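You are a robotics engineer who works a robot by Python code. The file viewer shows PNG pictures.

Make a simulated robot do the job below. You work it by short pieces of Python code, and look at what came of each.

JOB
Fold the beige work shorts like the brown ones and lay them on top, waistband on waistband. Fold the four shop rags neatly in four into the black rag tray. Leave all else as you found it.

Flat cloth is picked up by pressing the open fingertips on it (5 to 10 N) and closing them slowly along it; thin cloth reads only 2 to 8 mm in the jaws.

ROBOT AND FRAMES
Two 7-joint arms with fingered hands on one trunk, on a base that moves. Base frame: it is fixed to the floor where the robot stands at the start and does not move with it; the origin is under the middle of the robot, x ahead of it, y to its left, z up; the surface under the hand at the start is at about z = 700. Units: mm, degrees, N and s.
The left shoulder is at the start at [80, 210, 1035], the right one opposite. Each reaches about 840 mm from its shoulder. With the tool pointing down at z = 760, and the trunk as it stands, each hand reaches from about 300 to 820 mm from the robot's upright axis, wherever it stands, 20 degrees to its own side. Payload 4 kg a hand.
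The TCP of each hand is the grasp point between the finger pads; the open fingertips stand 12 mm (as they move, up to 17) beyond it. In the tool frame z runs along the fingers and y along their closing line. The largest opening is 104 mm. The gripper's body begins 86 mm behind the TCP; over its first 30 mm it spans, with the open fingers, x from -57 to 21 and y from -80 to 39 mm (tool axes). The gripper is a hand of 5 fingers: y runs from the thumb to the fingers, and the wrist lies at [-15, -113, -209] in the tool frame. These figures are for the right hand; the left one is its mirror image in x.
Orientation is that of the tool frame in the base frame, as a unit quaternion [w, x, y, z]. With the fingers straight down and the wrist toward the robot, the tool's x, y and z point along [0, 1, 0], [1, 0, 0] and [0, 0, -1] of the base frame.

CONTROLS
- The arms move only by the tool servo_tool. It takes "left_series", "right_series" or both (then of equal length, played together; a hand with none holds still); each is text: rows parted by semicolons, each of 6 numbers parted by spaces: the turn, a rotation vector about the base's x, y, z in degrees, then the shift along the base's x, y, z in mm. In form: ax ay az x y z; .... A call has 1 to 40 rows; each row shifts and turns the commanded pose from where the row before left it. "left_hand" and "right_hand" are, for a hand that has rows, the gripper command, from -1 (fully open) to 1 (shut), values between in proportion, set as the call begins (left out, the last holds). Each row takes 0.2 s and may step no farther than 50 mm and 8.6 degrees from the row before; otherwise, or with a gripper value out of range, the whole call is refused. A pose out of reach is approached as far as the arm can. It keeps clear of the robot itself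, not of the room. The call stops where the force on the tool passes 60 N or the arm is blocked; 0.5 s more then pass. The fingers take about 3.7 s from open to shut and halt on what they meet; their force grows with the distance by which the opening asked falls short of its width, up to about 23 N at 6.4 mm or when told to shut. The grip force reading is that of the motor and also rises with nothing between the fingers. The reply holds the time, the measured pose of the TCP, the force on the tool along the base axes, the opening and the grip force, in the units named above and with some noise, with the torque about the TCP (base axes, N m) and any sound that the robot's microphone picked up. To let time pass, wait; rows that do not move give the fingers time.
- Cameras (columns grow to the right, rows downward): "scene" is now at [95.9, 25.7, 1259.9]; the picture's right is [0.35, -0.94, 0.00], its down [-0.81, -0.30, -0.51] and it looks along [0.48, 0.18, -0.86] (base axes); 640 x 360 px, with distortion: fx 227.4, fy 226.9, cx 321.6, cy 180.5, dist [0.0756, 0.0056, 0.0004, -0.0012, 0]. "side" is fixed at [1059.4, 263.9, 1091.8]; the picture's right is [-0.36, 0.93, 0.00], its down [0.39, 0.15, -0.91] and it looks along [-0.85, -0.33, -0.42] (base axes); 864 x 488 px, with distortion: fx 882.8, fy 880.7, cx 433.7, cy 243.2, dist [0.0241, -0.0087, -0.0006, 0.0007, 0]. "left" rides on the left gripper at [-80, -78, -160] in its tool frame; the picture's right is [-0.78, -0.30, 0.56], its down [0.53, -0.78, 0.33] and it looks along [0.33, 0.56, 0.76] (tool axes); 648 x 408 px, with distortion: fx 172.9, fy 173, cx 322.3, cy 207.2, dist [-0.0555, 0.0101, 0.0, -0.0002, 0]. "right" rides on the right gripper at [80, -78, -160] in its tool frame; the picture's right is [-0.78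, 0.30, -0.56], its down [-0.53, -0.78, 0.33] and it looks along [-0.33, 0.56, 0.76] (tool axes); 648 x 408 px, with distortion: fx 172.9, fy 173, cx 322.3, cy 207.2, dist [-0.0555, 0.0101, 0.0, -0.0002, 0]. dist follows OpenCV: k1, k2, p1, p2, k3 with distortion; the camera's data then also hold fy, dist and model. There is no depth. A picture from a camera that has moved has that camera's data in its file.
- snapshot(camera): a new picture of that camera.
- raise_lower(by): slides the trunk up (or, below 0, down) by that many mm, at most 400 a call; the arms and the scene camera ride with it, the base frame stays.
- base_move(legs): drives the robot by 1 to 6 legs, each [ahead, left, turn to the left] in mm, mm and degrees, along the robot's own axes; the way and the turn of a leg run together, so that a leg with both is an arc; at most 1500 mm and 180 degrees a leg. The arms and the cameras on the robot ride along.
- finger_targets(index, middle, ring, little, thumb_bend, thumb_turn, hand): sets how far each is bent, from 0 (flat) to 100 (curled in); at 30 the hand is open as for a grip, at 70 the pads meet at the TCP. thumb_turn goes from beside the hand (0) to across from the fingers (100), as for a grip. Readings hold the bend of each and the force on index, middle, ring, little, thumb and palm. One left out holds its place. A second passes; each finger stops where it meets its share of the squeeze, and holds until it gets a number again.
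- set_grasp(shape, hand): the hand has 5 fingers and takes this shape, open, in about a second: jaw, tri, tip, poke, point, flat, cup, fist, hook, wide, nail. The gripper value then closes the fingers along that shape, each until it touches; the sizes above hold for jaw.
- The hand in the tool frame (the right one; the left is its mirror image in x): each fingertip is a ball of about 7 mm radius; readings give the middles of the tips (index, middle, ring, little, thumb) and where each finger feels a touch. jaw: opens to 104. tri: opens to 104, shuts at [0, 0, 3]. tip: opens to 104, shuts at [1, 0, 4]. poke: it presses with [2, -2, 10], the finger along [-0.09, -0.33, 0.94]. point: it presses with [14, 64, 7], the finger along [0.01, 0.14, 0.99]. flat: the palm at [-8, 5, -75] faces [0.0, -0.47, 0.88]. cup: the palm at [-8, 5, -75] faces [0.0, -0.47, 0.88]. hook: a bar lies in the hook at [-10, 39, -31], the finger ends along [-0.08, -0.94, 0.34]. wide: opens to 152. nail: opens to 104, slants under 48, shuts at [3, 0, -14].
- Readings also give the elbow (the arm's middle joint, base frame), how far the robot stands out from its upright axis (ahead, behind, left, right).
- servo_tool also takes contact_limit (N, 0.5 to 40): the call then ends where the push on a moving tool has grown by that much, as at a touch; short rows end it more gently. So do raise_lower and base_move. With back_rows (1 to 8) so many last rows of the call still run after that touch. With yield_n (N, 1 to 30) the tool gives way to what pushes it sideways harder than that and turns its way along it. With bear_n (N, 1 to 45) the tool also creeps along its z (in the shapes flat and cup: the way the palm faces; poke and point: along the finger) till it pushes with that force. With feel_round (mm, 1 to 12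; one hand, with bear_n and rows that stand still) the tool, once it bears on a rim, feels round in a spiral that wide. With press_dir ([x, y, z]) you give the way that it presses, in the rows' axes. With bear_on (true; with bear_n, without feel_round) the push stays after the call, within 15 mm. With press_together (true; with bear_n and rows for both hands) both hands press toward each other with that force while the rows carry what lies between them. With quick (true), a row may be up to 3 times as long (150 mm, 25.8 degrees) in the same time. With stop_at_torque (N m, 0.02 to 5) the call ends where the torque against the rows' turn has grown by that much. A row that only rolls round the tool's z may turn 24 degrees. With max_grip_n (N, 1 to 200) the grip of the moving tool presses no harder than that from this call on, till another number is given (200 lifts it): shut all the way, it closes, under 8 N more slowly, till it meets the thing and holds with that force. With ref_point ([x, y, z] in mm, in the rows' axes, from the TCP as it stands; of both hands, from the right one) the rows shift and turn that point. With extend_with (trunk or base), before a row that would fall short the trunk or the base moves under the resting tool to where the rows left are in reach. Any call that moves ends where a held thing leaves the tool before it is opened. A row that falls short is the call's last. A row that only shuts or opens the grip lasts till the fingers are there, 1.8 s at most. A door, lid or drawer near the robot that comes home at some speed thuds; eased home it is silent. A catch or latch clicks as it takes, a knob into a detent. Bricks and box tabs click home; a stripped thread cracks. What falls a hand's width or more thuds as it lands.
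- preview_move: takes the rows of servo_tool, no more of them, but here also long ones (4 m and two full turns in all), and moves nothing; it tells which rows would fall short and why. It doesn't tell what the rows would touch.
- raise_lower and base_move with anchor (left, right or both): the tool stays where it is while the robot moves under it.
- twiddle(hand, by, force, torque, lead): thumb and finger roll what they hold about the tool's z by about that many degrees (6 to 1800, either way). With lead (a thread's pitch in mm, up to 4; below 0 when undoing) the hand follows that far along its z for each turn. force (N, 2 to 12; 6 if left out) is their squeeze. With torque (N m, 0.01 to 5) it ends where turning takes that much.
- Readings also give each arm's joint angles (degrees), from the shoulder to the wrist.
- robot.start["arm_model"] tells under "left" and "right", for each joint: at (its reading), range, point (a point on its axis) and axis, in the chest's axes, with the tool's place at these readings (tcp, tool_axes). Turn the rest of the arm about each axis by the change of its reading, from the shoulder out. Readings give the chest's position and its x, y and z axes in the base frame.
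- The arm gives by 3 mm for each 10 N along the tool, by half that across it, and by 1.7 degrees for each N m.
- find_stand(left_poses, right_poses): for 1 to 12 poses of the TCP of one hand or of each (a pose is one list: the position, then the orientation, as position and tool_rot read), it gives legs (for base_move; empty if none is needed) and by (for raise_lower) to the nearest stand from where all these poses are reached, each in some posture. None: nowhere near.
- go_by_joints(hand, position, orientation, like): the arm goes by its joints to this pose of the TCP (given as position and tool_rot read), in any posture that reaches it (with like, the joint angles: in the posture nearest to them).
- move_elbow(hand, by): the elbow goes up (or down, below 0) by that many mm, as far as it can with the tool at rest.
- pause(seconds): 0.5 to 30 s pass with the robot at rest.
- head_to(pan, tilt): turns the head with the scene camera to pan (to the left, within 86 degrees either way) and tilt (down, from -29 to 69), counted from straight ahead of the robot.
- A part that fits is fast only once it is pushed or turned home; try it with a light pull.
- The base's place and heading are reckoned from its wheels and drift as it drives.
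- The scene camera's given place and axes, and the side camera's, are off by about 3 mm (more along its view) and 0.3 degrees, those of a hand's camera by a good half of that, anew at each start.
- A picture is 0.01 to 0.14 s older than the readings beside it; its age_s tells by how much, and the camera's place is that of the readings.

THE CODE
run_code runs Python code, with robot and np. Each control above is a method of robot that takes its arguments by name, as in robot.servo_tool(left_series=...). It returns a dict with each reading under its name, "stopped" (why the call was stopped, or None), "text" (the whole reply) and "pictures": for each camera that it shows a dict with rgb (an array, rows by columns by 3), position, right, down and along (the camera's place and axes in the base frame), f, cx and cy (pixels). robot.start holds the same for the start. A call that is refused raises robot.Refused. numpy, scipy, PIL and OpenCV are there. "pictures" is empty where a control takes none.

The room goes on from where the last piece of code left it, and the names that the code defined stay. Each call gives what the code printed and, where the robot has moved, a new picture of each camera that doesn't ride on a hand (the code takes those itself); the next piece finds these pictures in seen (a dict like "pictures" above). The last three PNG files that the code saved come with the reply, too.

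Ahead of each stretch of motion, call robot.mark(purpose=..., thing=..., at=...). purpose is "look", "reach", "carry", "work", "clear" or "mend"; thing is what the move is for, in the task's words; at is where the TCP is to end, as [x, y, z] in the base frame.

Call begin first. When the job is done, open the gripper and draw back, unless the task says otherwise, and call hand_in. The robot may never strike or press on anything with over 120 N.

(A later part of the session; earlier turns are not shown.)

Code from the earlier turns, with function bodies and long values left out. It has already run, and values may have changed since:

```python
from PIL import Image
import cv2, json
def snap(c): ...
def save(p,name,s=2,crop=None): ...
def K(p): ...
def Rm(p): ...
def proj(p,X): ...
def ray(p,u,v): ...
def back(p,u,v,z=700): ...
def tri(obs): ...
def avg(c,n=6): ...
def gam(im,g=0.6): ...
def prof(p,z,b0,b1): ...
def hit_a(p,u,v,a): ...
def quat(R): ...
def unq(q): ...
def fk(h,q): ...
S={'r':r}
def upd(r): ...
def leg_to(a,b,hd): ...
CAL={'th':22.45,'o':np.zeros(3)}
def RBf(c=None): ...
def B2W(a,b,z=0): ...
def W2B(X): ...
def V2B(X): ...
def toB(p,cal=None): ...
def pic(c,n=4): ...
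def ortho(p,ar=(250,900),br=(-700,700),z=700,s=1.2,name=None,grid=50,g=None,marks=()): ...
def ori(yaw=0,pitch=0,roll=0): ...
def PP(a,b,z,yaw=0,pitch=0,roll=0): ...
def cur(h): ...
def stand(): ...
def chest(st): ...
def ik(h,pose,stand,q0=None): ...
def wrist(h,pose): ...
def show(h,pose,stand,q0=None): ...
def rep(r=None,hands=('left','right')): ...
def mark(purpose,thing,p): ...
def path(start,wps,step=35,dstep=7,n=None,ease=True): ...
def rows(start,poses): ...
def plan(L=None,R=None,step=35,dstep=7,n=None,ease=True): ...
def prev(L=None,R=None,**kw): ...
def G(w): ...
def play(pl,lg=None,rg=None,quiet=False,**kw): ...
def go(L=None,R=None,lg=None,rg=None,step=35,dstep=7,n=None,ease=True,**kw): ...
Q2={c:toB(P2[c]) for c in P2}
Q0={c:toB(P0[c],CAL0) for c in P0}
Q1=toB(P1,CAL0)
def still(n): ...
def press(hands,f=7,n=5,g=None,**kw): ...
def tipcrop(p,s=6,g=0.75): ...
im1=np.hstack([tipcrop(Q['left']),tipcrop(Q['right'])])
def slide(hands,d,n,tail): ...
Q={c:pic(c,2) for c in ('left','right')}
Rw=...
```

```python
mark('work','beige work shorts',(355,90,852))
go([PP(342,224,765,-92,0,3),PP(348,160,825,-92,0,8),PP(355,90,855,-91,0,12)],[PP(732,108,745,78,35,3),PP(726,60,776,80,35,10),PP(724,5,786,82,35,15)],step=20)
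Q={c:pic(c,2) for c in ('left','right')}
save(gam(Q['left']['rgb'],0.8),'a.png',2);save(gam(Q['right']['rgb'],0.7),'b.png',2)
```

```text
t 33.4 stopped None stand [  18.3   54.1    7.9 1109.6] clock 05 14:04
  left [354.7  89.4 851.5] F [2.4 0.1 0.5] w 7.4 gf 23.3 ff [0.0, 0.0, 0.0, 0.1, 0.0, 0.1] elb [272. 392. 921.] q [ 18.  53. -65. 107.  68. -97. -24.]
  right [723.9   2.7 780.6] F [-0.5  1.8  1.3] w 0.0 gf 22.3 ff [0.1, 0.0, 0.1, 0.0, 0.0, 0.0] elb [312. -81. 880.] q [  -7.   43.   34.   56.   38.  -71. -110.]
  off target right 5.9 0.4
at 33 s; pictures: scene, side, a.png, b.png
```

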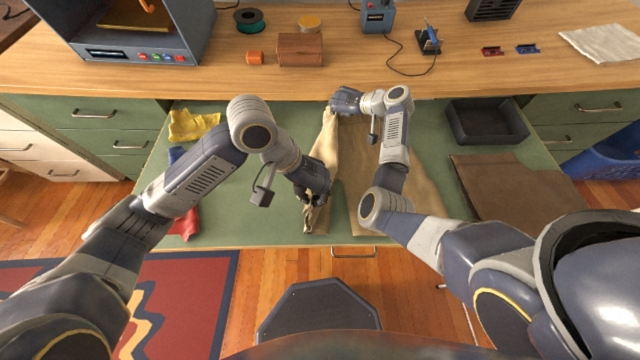

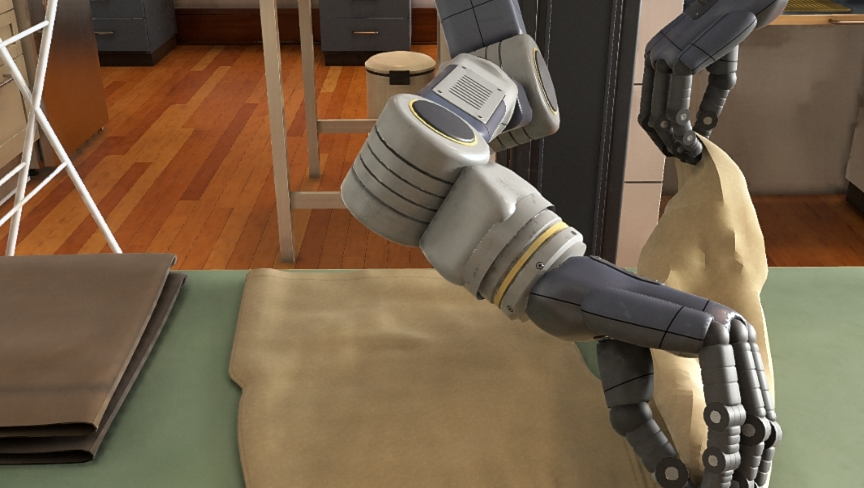

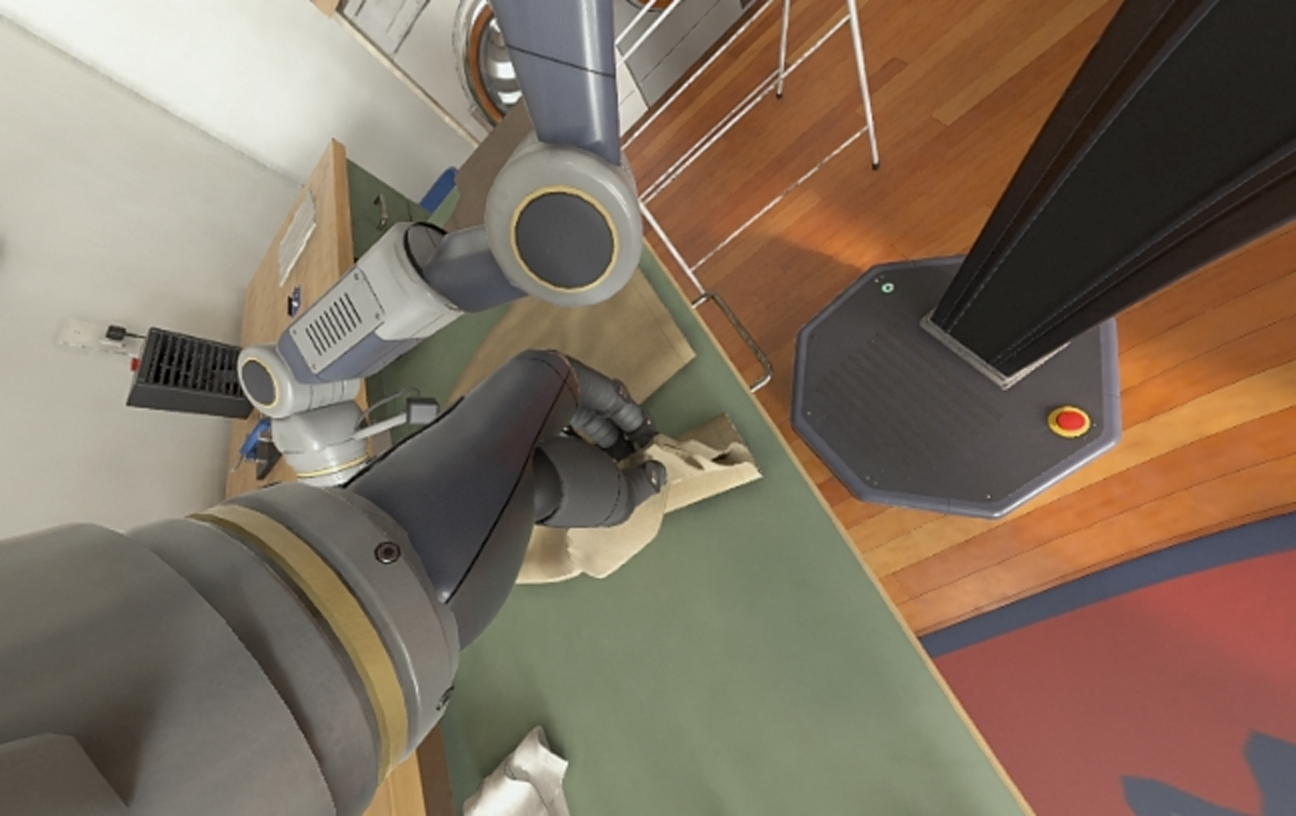

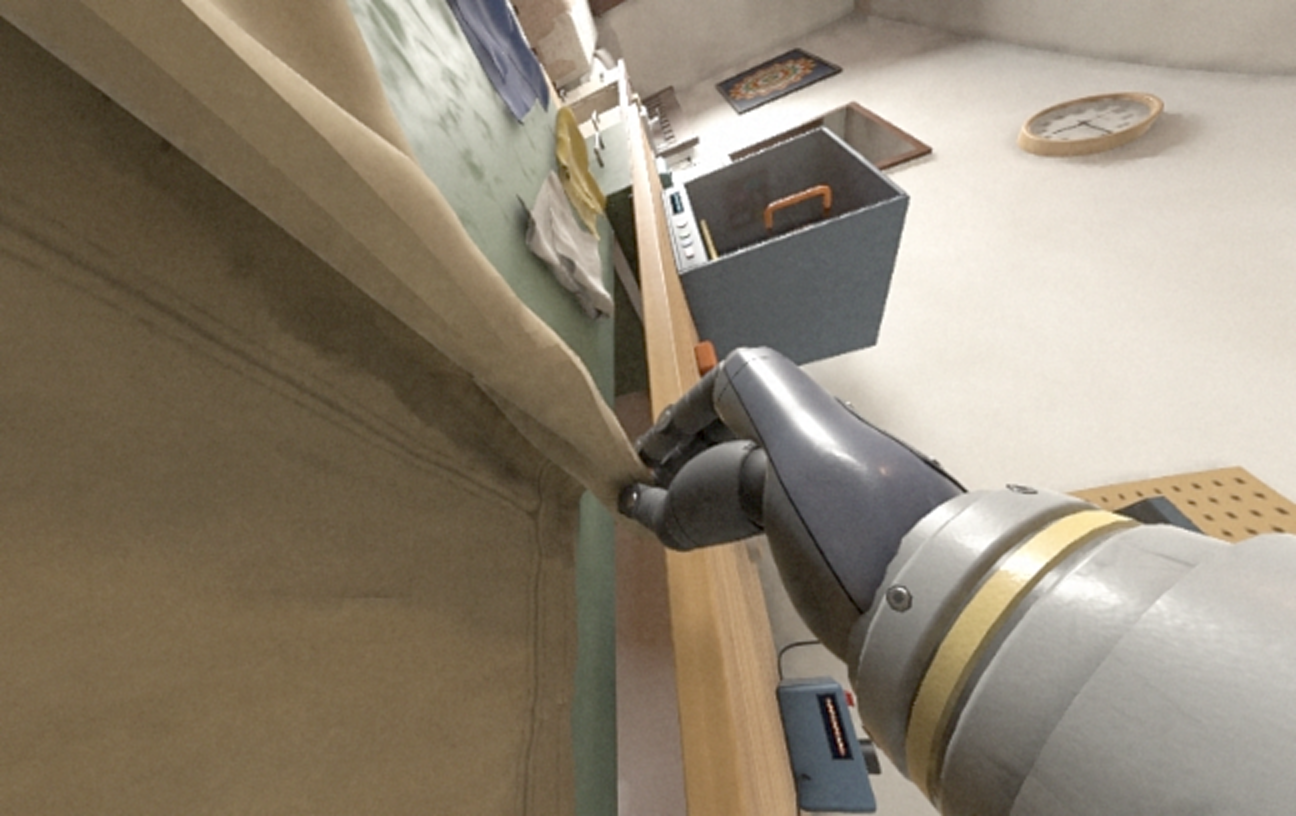

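```python
Rw=[PP(727,-45,775,84,35,20),PP(732,-85,755,86,35,25),PP(737,-103,738,88,35,28)]
Lw=[PP(360,50,866,-90,0,10),PP(366,12,870,-90,0,8)]
r=prev(Lw,Rw,step=16)
if 'every row' in r['text']:
    mark('work','beige work shorts',(737,-103,738))
    go(Lw,Rw,step=16)
    Q={c:pic(c,2) for c in ('left','right')}
    save(gam(Q['left']['rgb'],0.8),'a.png',2);save(gam(Q['right']['rgb'],0.7),'b.png',2)
```

```text
9 rows: every row is in reach
left fingertips at the last pose, as now bent (base frame): [[334.0, 132.0, 865.0], [349.0, 142.0, 864.0], [364.0, 151.0, 869.0], [379.0, 152.0, 880.0], [333.0, 149.0, 869.0]]
right fingertips at the last pose, as now bent (base frame): [[716.0, 193.0, 735.0], [733.0, 191.0, 742.0], [745.0, 187.0, 752.0], [752.0, 182.0, 768.0], [726.0, 178.0, 731.0]]
t 36.6 stopped None stand [  18.3   54.1    7.9 1109.6] clock 05 14:05
  left [366.3  11.4 870. ] F [1.9 1.4 0.7] w 7.3 gf 22.7 ff [0.1, 0.0, 0.0, 0.1, 0.1, 0.0] elb [308. 340. 939.] q [  4.  57. -61. 100.  66. -92. -16.]
  right [ 736.6 -103.1  738.1] F [-2.1  2.3 -0.8] w 0.0 gf 22.6 ff [0.0, 0.0, 0.1, 0.0, 0.0, 0.0] elb [ 358. -166.  919.] q [  17.   54.   36.   22.   46.  -78. -136.]
at 37 s; pictures: scene, side, a.png, b.png
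```

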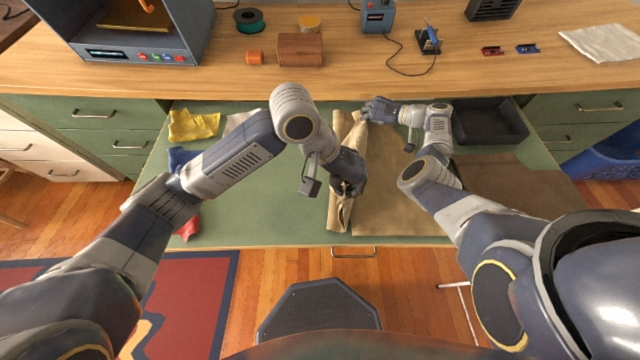

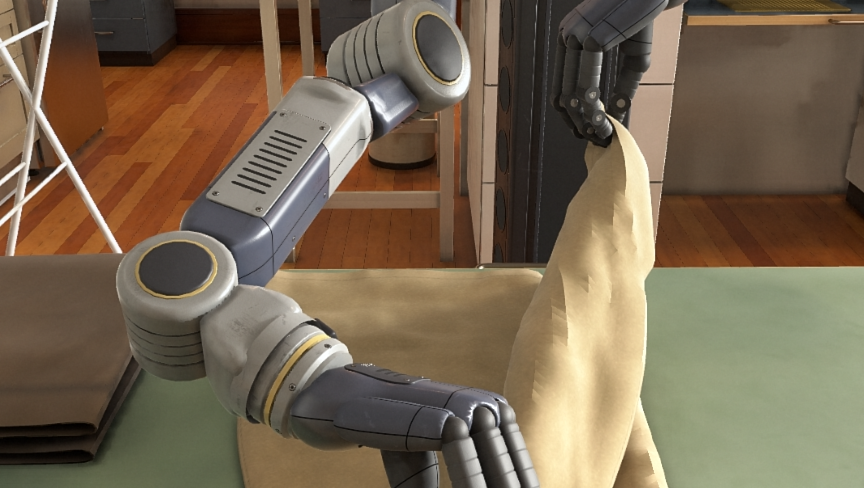

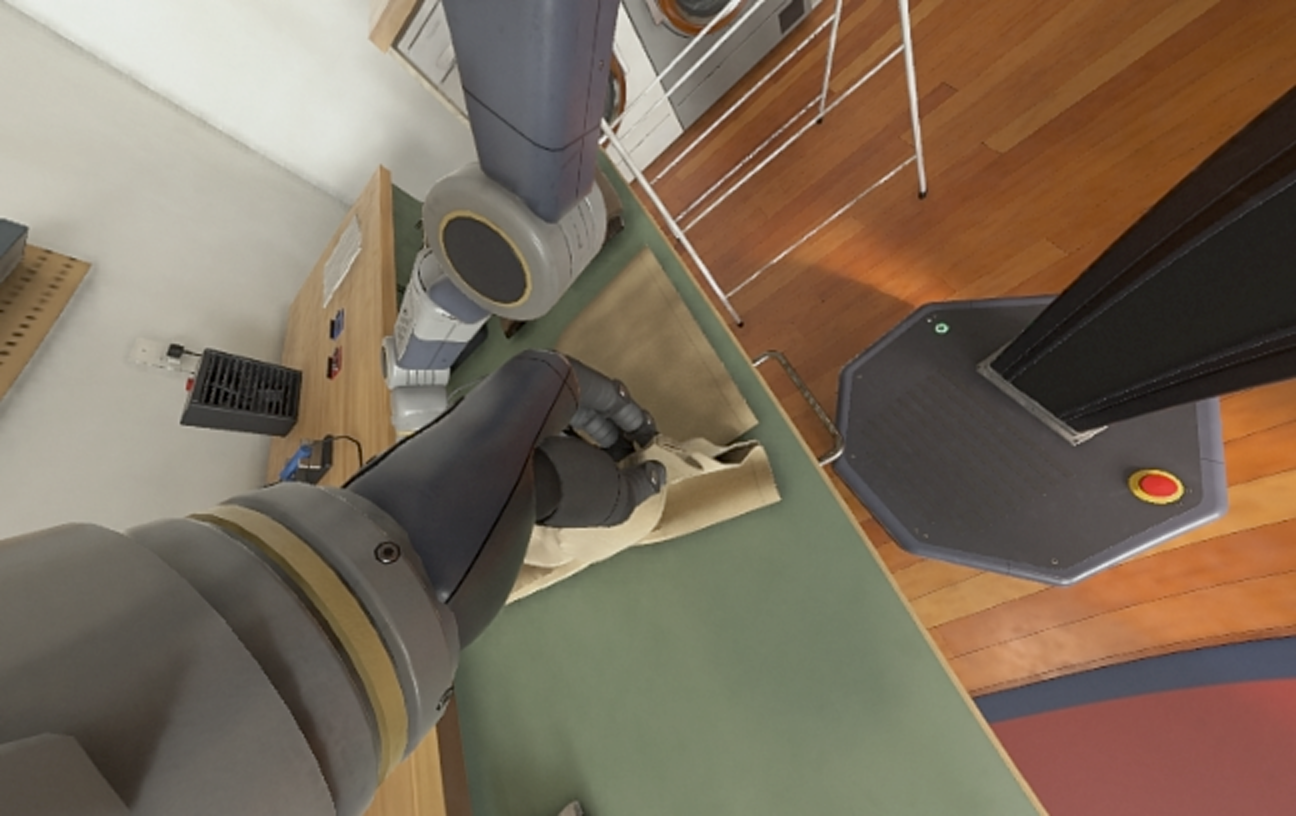

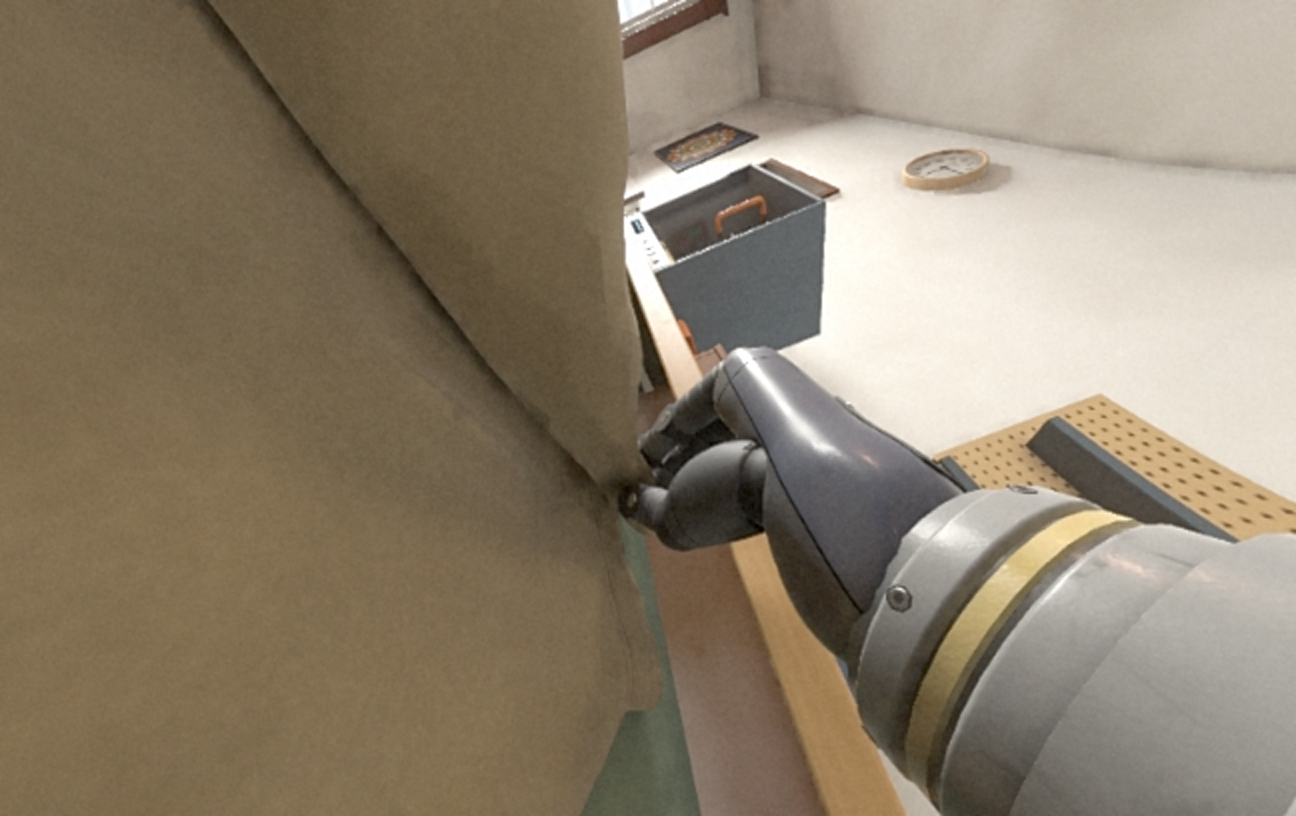

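```python
mark('clear','beige work shorts',(737,-108,738))
go(R=[PP(737,-110,738,88,35,18)],rg=G(36),n=8)
Q={c:pic(c,2) for c in ('scene','right')}
save(Q['scene'],'a.png',7,(300,80,480,250));save(gam(Q['right']['rgb'],0.7),'b.png',2)
```

```text
t 38.5 stopped None stand [  18.3   54.1    7.9 1109.6] clock 05 14:06
  right [ 737.2 -109.5  738.2] F [-1.2  2.3 -0.2] w 37.2 gf 0.1 ff [0.1, 0.1, 0.0, 0.0, 0.0, 0.0] elb [ 350. -152.  909.] q [  13.   51.   32.   32.   41.  -77. -132.]
at 38 s; pictures: scene, side, a.png, b.png
```

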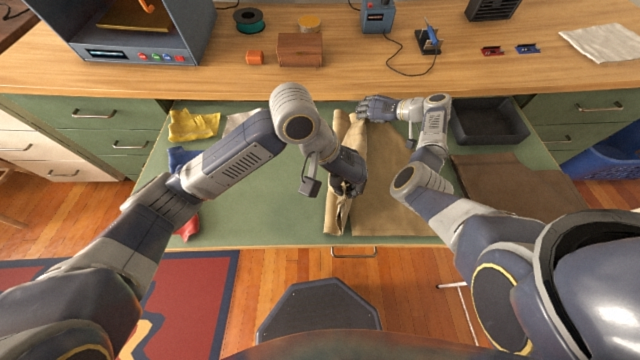

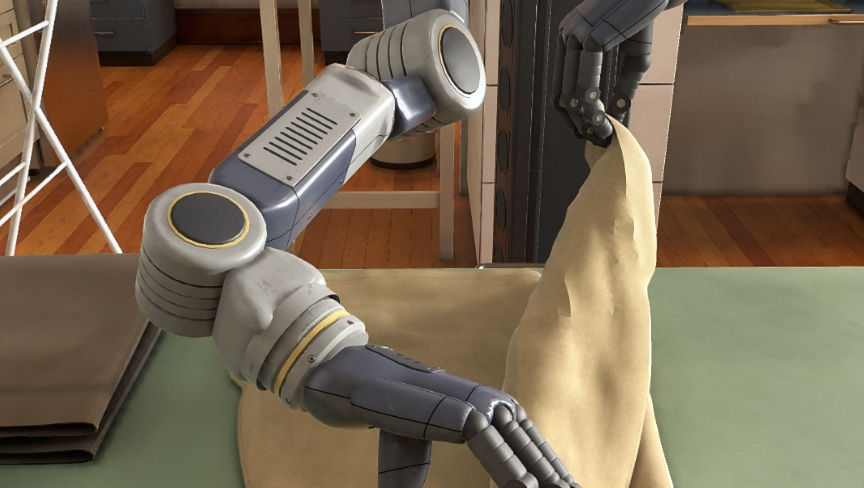

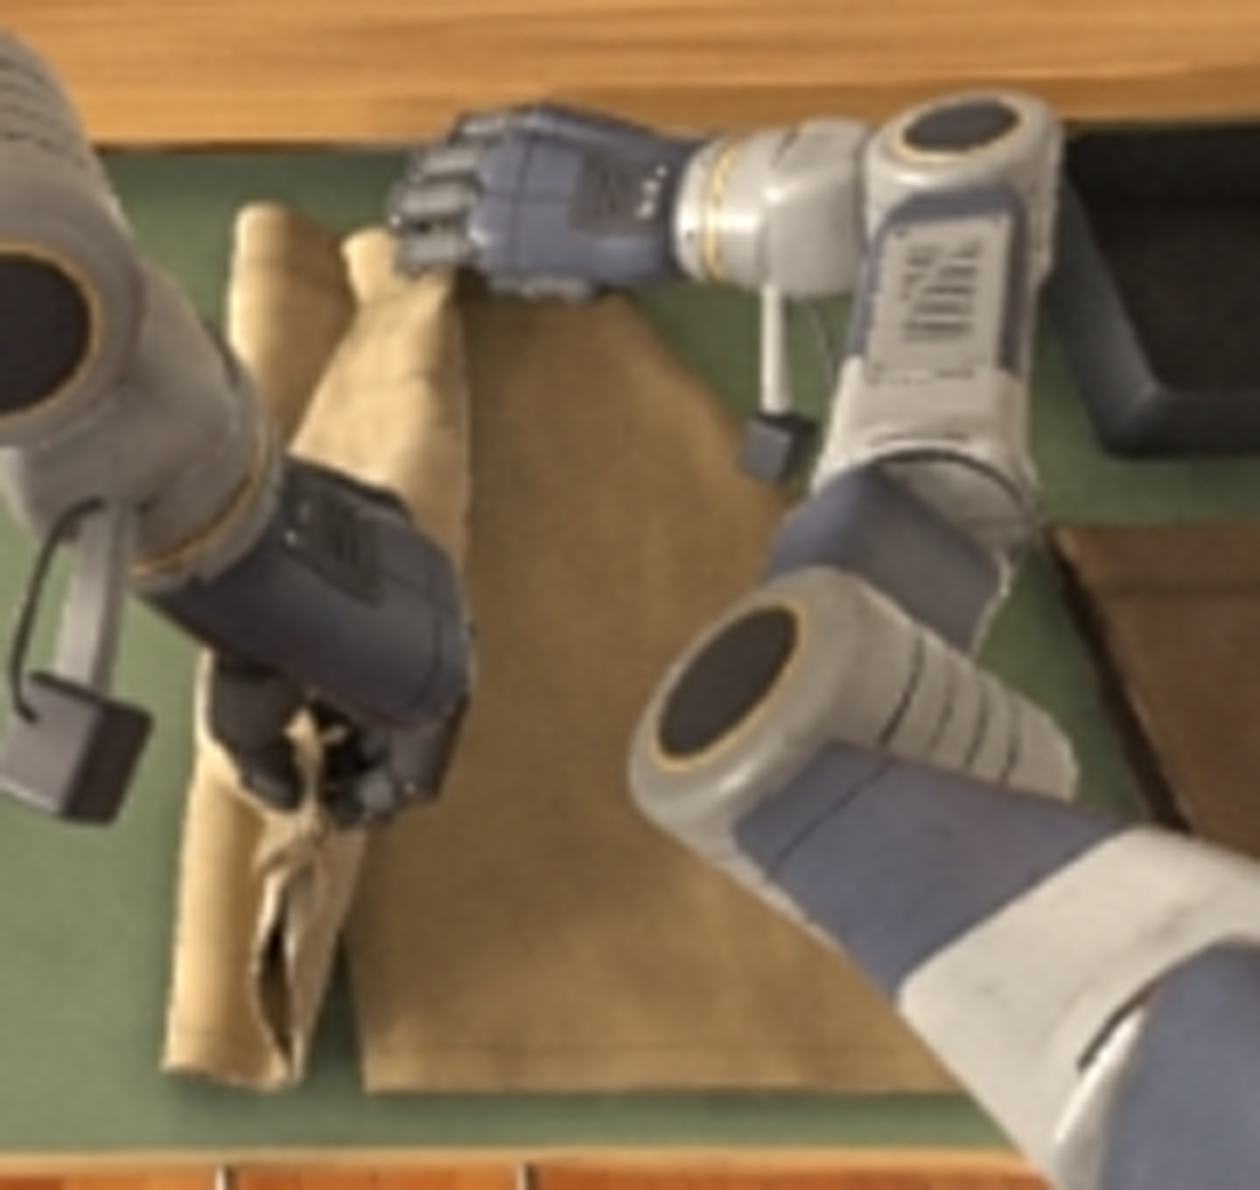

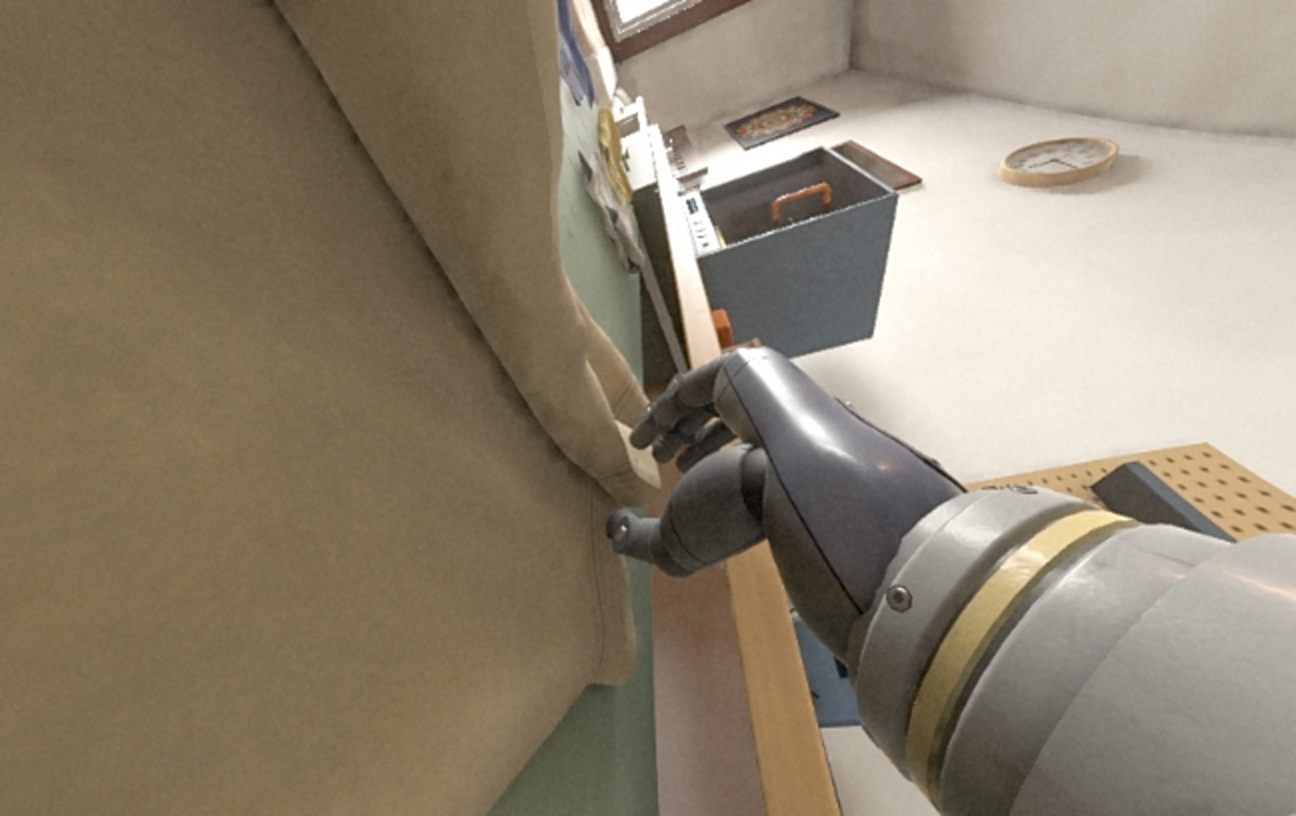

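```python
Rw=[PP(715,-150,790,75,32,12),PP(640,-290,860,40,20,0),PP(560,-400,880,0,10,0)]
prev(R=Rw,step=40)
for roll in (20,40,55):
    Lw=[PP(364,0,872,-90,0,8),PP(360,-30,868,-90,0,10),PP(352,-130,835,-89,0,roll*0.5),PP(344,-200,780,-88,0,roll*0.8),PP(341,-226,738,-88,0,roll)]
    prev(Lw,Rw,n=24)
    show('left',Lw[-1],stand(),np.array(S['r']['left_joint angles']))
    show('left',Lw[-1],(0,-150,-25,1110),np.array(S['r']['left_joint angles']))
```

```text
15 rows: every row is in reach
right fingertips at the last pose, as now bent (base frame): [[692.0, -141.0, 880.0], [698.0, -156.0, 880.0], [705.0, -172.0, 884.0], [709.0, -185.0, 897.0], [647.0, -166.0, 872.0]]
24 rows: left hand would fall short: row 6, 7, 8, 9, 10, 11, 12, 13, 14, 15, 16, 17, 18, 19, 20, 21, 22, 23, 24 (row 6: the arm would meet the other arm; short by 9.0 mm and 0.0 degrees; the last pose is in reach with the trunk moved by -100.0 mm; with extend_with the robot looks for a place from which the rows are in reach)
left fingertips at the last pose, as now bent (base frame): [[401.0, -96.0, 730.0], [416.0, -86.0, 730.0], [431.0, -77.0, 735.0], [447.0, -78.0, 745.0], [401.0, -80.0, 737.0]]
right fingertips at the last pose, as now bent (base frame): [[692.0, -141.0, 880.0], [698.0, -157.0, 881.0], [705.0, -172.0, 885.0], [709.0, -185.0, 897.0], [647.0, -166.0, 872.0]]
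left [ 341. -226.  738.] err 0.0 q [-50.  67. -64.  35.  61. -69. -16.] elb [283. 102. 987.] wr [ 352. -190.  974.] d 560
left [ 341. -226.  738.] err 0.0 q [ 46.  41. -92. 111.  44. -87.  -4.] elb [337.  97. 887.] wr [ 352. -190.  974.] d 309
24 rows: left hand would fall short: row 6, 7, 8, 9, 10, 11, 12, 13, 14, 15, 16, 17, 18, 19, 20, 21, 22, 23, 24 (row 6: the arm would meet the other arm; short by 11.0 mm and 1.0 degrees; no clear posture reaches the last pose from here; it does with the base 0.0 mm ahead and -100.0 to the left and the trunk moved by -300.0; with extend_with the robot looks for a place from which the rows are in reach)
left fingertips at the last pose, as now bent (base frame): [[400.0, -92.0, 725.0], [415.0, -82.0, 726.0], [430.0, -75.0, 732.0], [447.0, -79.0, 739.0], [400.0, -80.0, 737.0]]
right fingertips at the last pose, as now bent (base frame): [[692.0, -141.0, 880.0], [698.0, -157.0, 881.0], [705.0, -172.0, 885.0], [709.0, -185.0, 897.0], [647.0, -166.0, 872.0]]
left [ 341. -226.  738.] err 24.8 q [-68.  77. -68.   4.  65. -77. -24.] elb [ 226.   28. 1033.] wr [ 338. -246.  978.] d 630
left [ 341. -226.  738.] err 0.0 q [  23.   47.  -82.   97.   46. -103.    3.] elb [377.  19. 904.] wr [ 352. -273.  972.] d 368
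24 rows: left hand would fall short: row 5, 6, 7, 8, 9, 10, 11, 12, 13, 14, 15, 16, 17, 18, 19, 20, 21, 22, 23, 24 (row 5: the arm would meet the other arm; short by 4.0 mm and 1.0 degrees; no clear posture reaches the last pose from here; it does with the base 141.0 mm ahead and -141.0 to the left; with extend_with the robot looks for a place from which the rows are in reach)
left fingertips at the last pose, as now bent (base frame): [[398.0, -88.0, 722.0], [413.0, -79.0, 724.0], [429.0, -74.0, 729.0], [447.0, -79.0, 734.0], [400.0, -79.0, 736.0]]
right fingertips at the last pose, as now bent (base frame): [[692.0, -141.0, 880.0], [698.0, -157.0, 881.0], [705.0, -172.0, 885.0], [709.0, -185.0, 897.0], [647.0, -166.0, 872.0]]
left [ 341. -226.  738.] err 68.8 q [-71.  77. -79.   4.  70. -85. -21.] elb [ 218.   22. 1037.] wr [ 315. -256.  976.] d 686
left [ 341. -226.  738.] err 0.0 q [  10.   52.  -81.   84.   51. -111.    6.] elb [390. -35. 923.] wr [ 352. -332.  951.] d 421
at 38 s; pictures: scene, side
```

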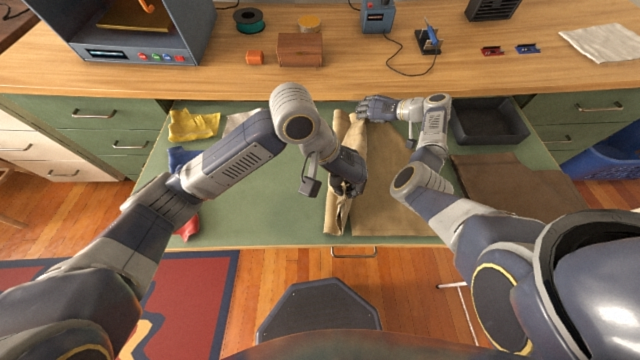

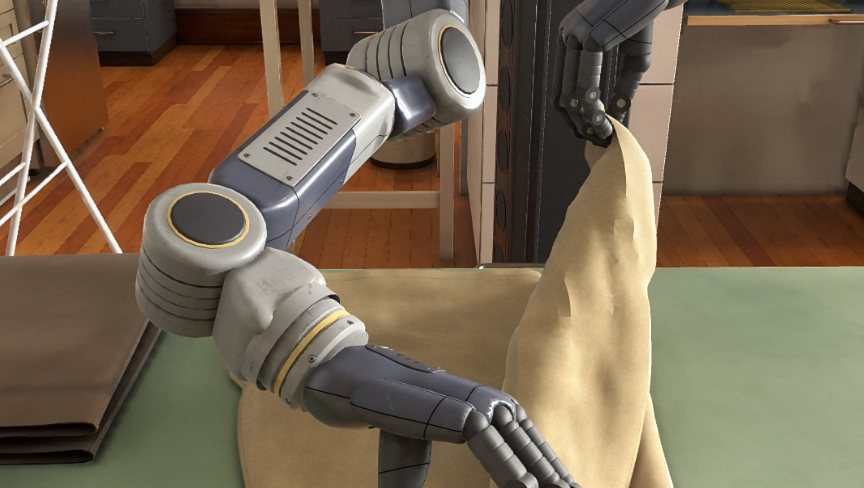

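```python
Rw=[PP(715,-150,790,75,32,12),PP(630,-310,865,35,20,0),PP(520,-450,890,-15,15,0)]
r=prev(R=Rw,step=42)
mark('clear','beige work shorts',(520,-450,890))
go(R=Rw,step=42,rg=G(60))
mark('work','beige work shorts',(366,11,870))
upd(robot.base_move(legs=[leg_to(-30,-170,-25)],anchor='both'));rep()
upd(robot.head_to(pan=22,tilt=59))
Q={c:pic(c,3) for c in ('scene','right','left')}
ortho(Q['scene'],name='a.png');ortho(Q['right'],name='b.png');
```

```text
17 rows: every row is in reach
right fingertips at the last pose, as now bent (base frame): [[677.0, -208.0, 893.0], [679.0, -225.0, 892.0], [681.0, -242.0, 895.0], [681.0, -257.0, 906.0], [628.0, -220.0, 881.0]]
t 42.3 stopped None stand [  18.3   54.1    7.9 1110. ] clock 05 14:08
  right [ 519.5 -450.4  890. ] F [ 0.7 -0.7  1.9] w 58.9 gf 0.1 ff [0.0, 0.0, 0.0, 0.0, 0.1, 0.0] elb [ 328. -188.  892.] q [ 25.  46.  50.  96.   7. -95. -48.]
t 47.6 stopped None stand [ -31.1 -170.1  -26.9 1110. ] clock 05 14:09
  left [371.2   3.5 869.4] F [ 1.5 -1.   1.6] w 7.3 gf 22.9 ff [0.0, 0.0, 0.0, 0.0, 0.0, 0.1] elb [187. 186. 892.] q [  98.   45.  -61.  119.   84. -115.  -52.]
  right [ 511.  -462.4  890.7] F [-1.4 -1.2 -0.3] w 58.9 gf 0.1 ff [0.0, 0.1, 0.0, 0.0, 0.1, 0.1] elb [ 131. -345.  877.] q [-38.  43.  27.  88. -14. -74.  -3.]
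at 49 s; pictures: scene, side, a.png, b.png
```

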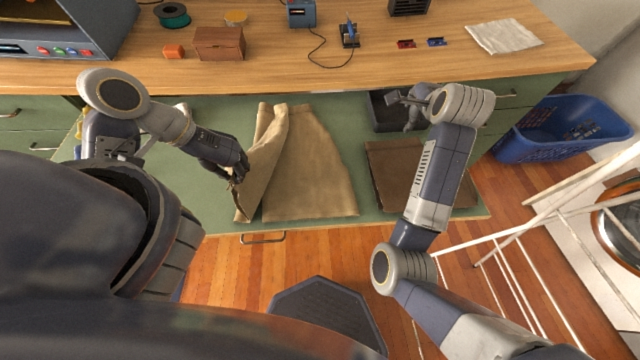

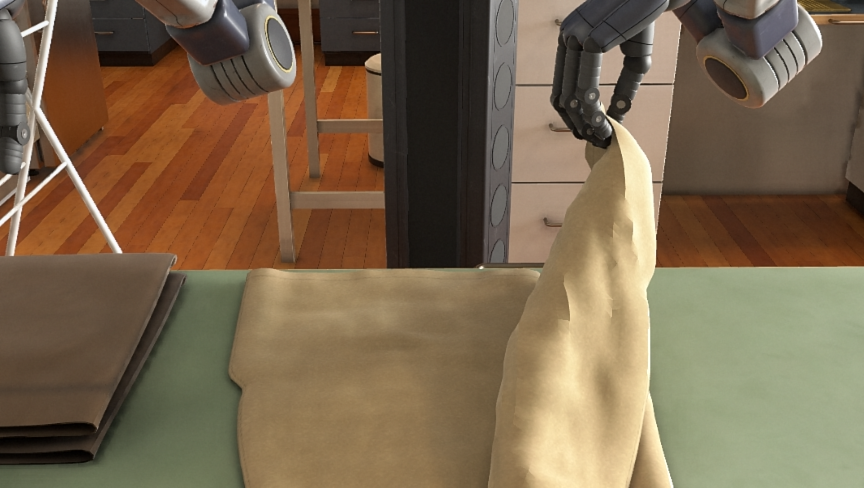

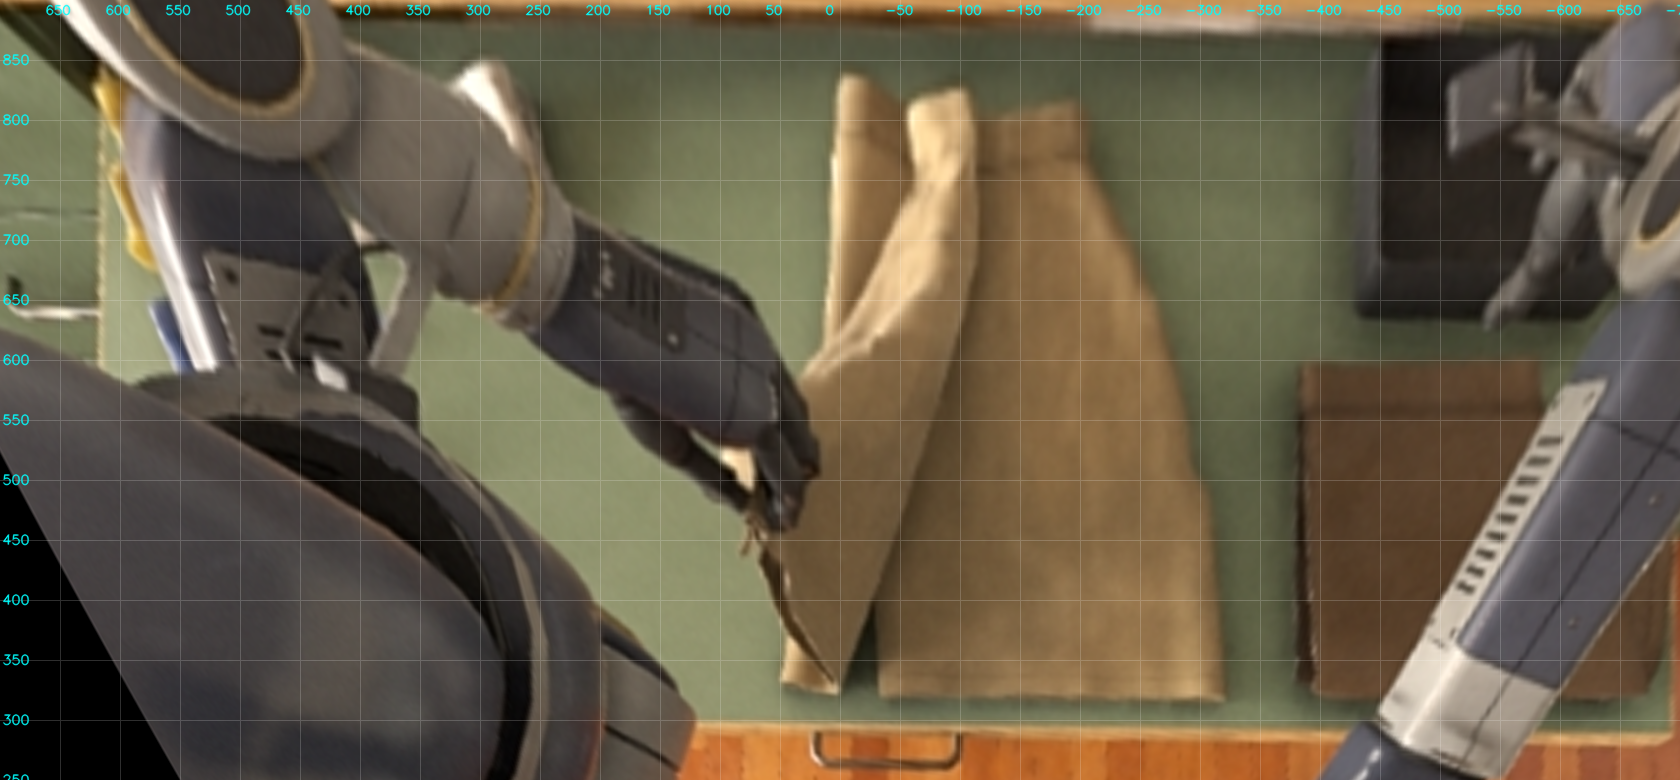

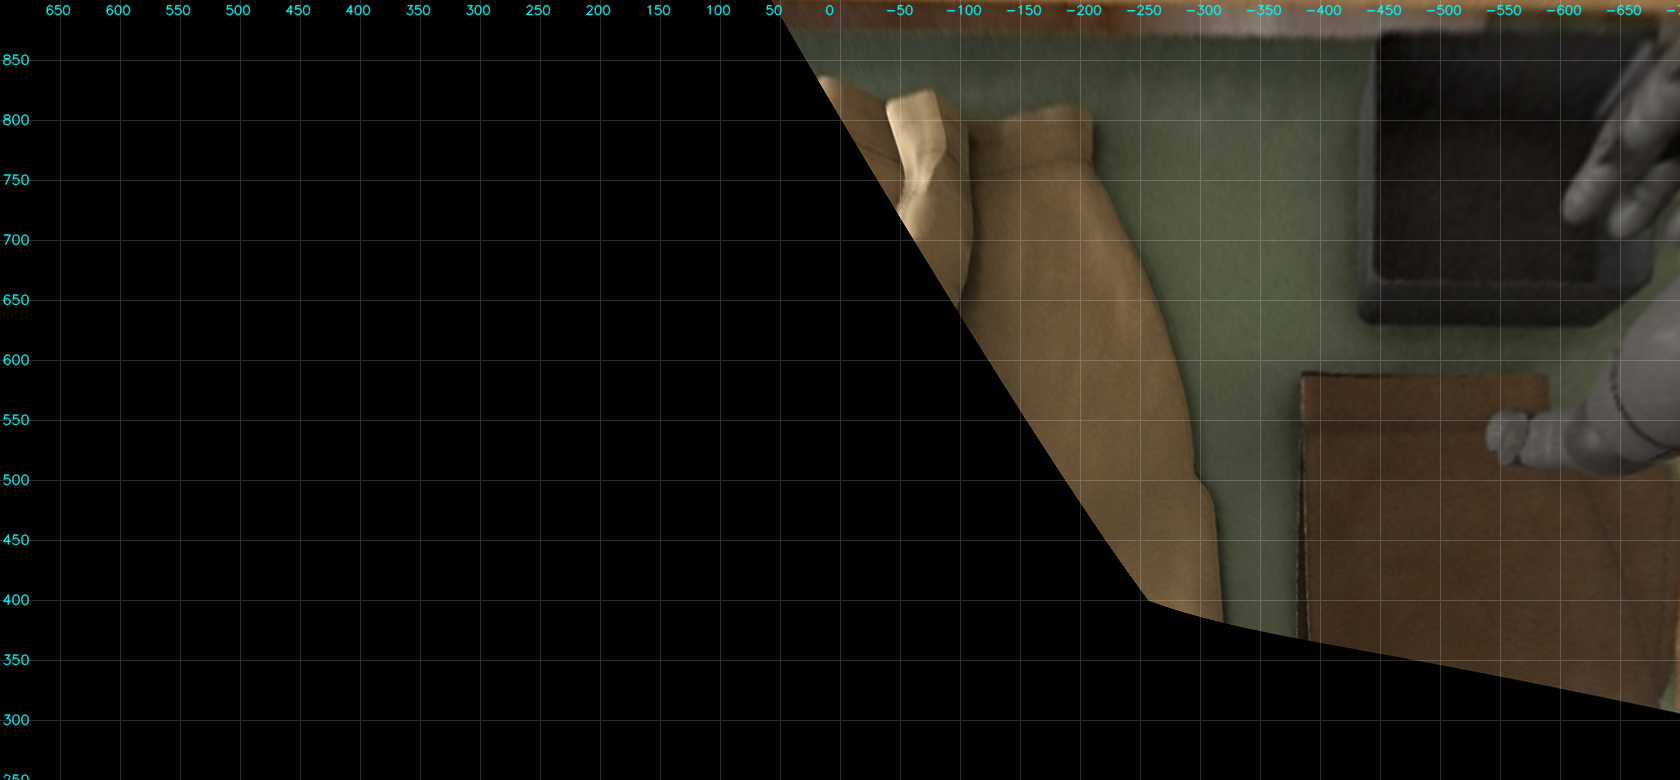

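```python
def edges(p):
    s=2.
    def samp(A,B):
        X=np.stack([A,B,np.full_like(A,700.)],-1)
        uv=np.nan_to_num(proj(p,X.reshape(-1,3)),nan=-100).reshape(A.shape+(2,)).astype(np.float32)
        im=cv2.remap(p['rgb'],uv[...,0],uv[...,1],cv2.INTER_LINEAR).astype(float)
        return im
    out={'near':[],'right':[],'left':[]}
    t=np.arange(-22,22,0.5)
    def find(im):
        g=(im[:,1]-im[:,0])/(im.sum(1)+1)*3  # >0 green, <0 wood
        for i in range(14,len(g)-10):
            if g[i]>-0.03>=g[i+1] and g[i-13:i-5].min()>0.04 and g[i+1:i+9].min()<-0.08: return i+(g[i]+0.03)/(g[i]-g[i+1])
    for b in np.arange(-660,610,15.):
        i=find(samp((292-t)[None],np.full((1,len(t)),b))[0])
        if i is not None: out['near'].append((292-(t[0]+i*0.5),b))
    for a in np.arange(305,780,10.):
        i=find(samp(np.full((1,len(t)),a),(-686-t)[None])[0])
        if i is not None: out['right'].append((a,-686-(t[0]+i*0.5)))
        i=find(samp(np.full((1,len(t)),a),(624+t)[None])[0])
        if i is not None: out['left'].append((a,624+(t[0]+i*0.5)))
    return {k:np.array(v) for k,v in out.items()}
for nm,p in (('Q0',Q0['scene']),('Q1',Q1),('Q2',Q2['scene']),('now',Q['scene'])):
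    e=edges(p);print(nm,{k:len(v) for k,v in e.items()})
    if len(e['near'])>3:
        c=np.polyfit(e['near'][:,1],e['near'][:,0],1);print('  near slope deg %.2f a0 %.1f'%(np.degrees(c[0]),c[1]),e['near'][[0,-1]].ravel())
    for k in ('left','right'):
        if len(e[k]): print('  ',k,np.median(e[k],0))
Image.fromarray(np.hstack([ortho(p,ar=(260,680),br=(-720,-340),s=2,z=700) for p in (Q1,Q['scene'])])).save('a.png')
```

```text
Q0 {'near': 1, 'right': 0, 'left': 0}
Q1 {'near': 0, 'right': 0, 'left': 0}
Q2 {'near': 0, 'right': 0, 'left': 0}
now {'near': 1, 'right': 0, 'left': 0}
at 49 s; pictures: a.png
```

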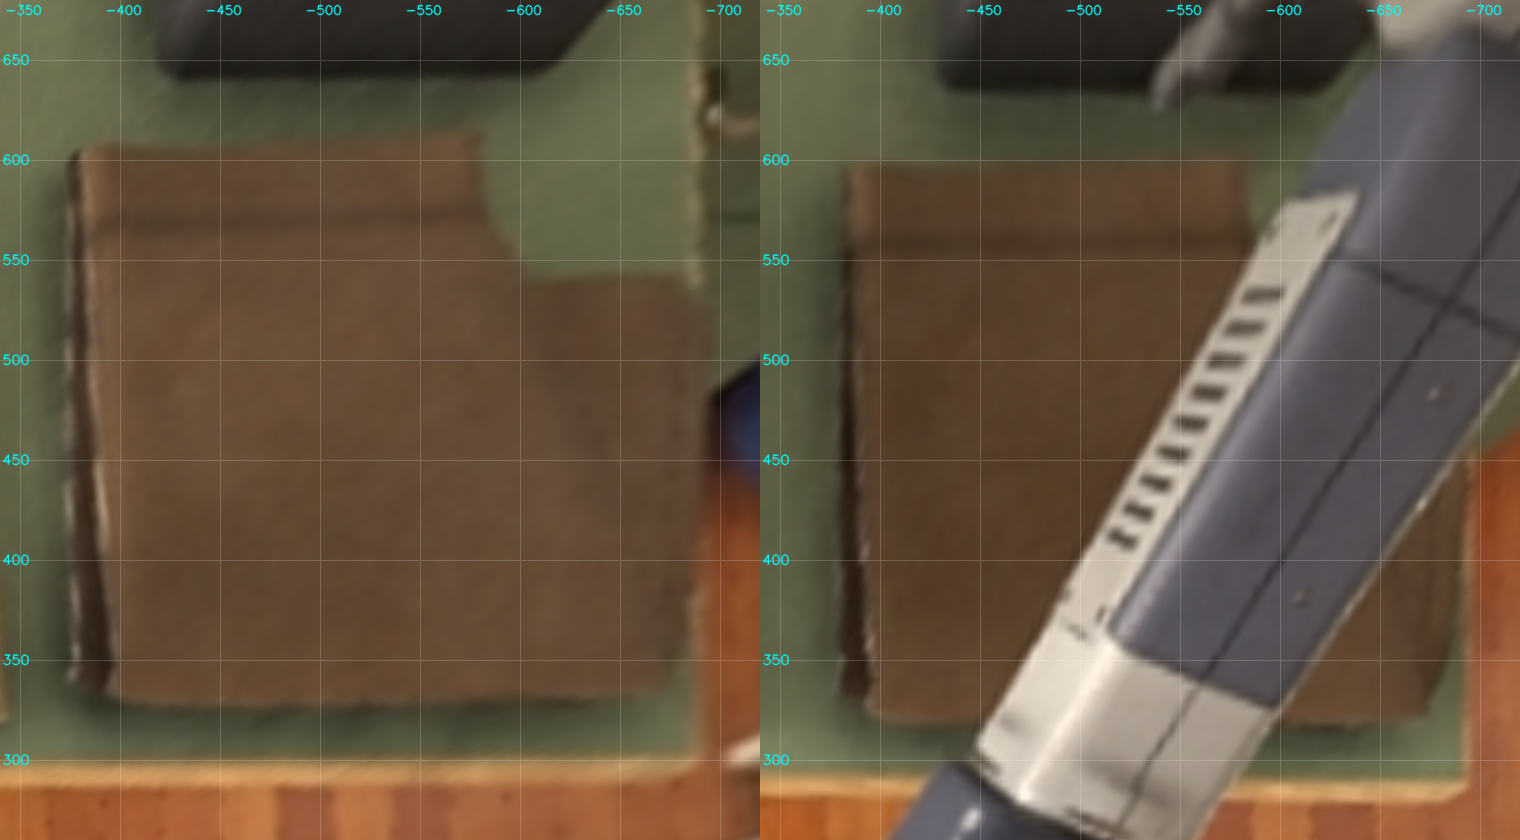

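```python
def recal(d,ta,tb):
    CAL['o']=CAL['o']+RBf().apply([ta,tb,0]);CAL['th']+=d
recal(-1.15,4,0.5);rep()
Lw=[PP(358,-60,868,-89,0,14),PP(350,-145,835,-88,0,28),PP(344,-205,780,-87,0,42),PP(342,-230,741,-86,0,50)]
r=prev(Lw,step=18)
if 'every row' in r['text']:
    mark('work','beige work shorts',Lw[-1][0])
    go(Lw,step=18)
    Q={c:pic(c,2) for c in ('scene','right','left')}
    ortho(Q['scene'],br=(-450,200),s=1.8,z=712,name='a.png');ortho(Q['right'],br=(-450,200),s=1.8,z=712,name='b.png');save(gam(Q['left']['rgb'],0.8),'c.png',2)
```

```text
t 48.9 stopped None stand [ -31.7 -171.2  -25.7 1110. ] clock 05 14:10
  left [366.9  10.1 869.6] F [ 1.3 -1.   1.3] w 7.3 gf 22.6 ff [0.0, 0.0, 0.0, 0.1, 0.1, 0.0] elb [179. 189. 892.] q [  98.   45.  -61.  119.   84. -115.  -52.]
  right [ 516.  -452.9  890.9] F [-1.7 -0.6 -0.1] w 58.9 gf 0.1 ff [0.0, 0.0, 0.1, 0.1, 0.0, 0.0] elb [ 134. -343.  877.] q [-38.  43.  27.  88. -14. -74.  -3.]
19 rows: every row is in reach
left fingertips at the last pose, as now bent (base frame): [[404.0, -100.0, 725.0], [419.0, -91.0, 728.0], [435.0, -85.0, 734.0], [452.0, -89.0, 740.0], [405.0, -90.0, 739.0]]
t 53.9 stopped None stand [ -31.7 -171.3  -25.7 1109.3] clock 05 14:11
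  left [ 342.  -231.1  741.4] F [3.7 0.8 0.4] w 7.3 gf 23.3 ff [0.0, 0.0, 0.0, 0.0, 0.1, 0.0] elb [397. -22. 966.] q [  20.   61.  -92.   89.   60. -101.    9.]
at 54 s; pictures: scene, side, a.png, b.png, c.png
```

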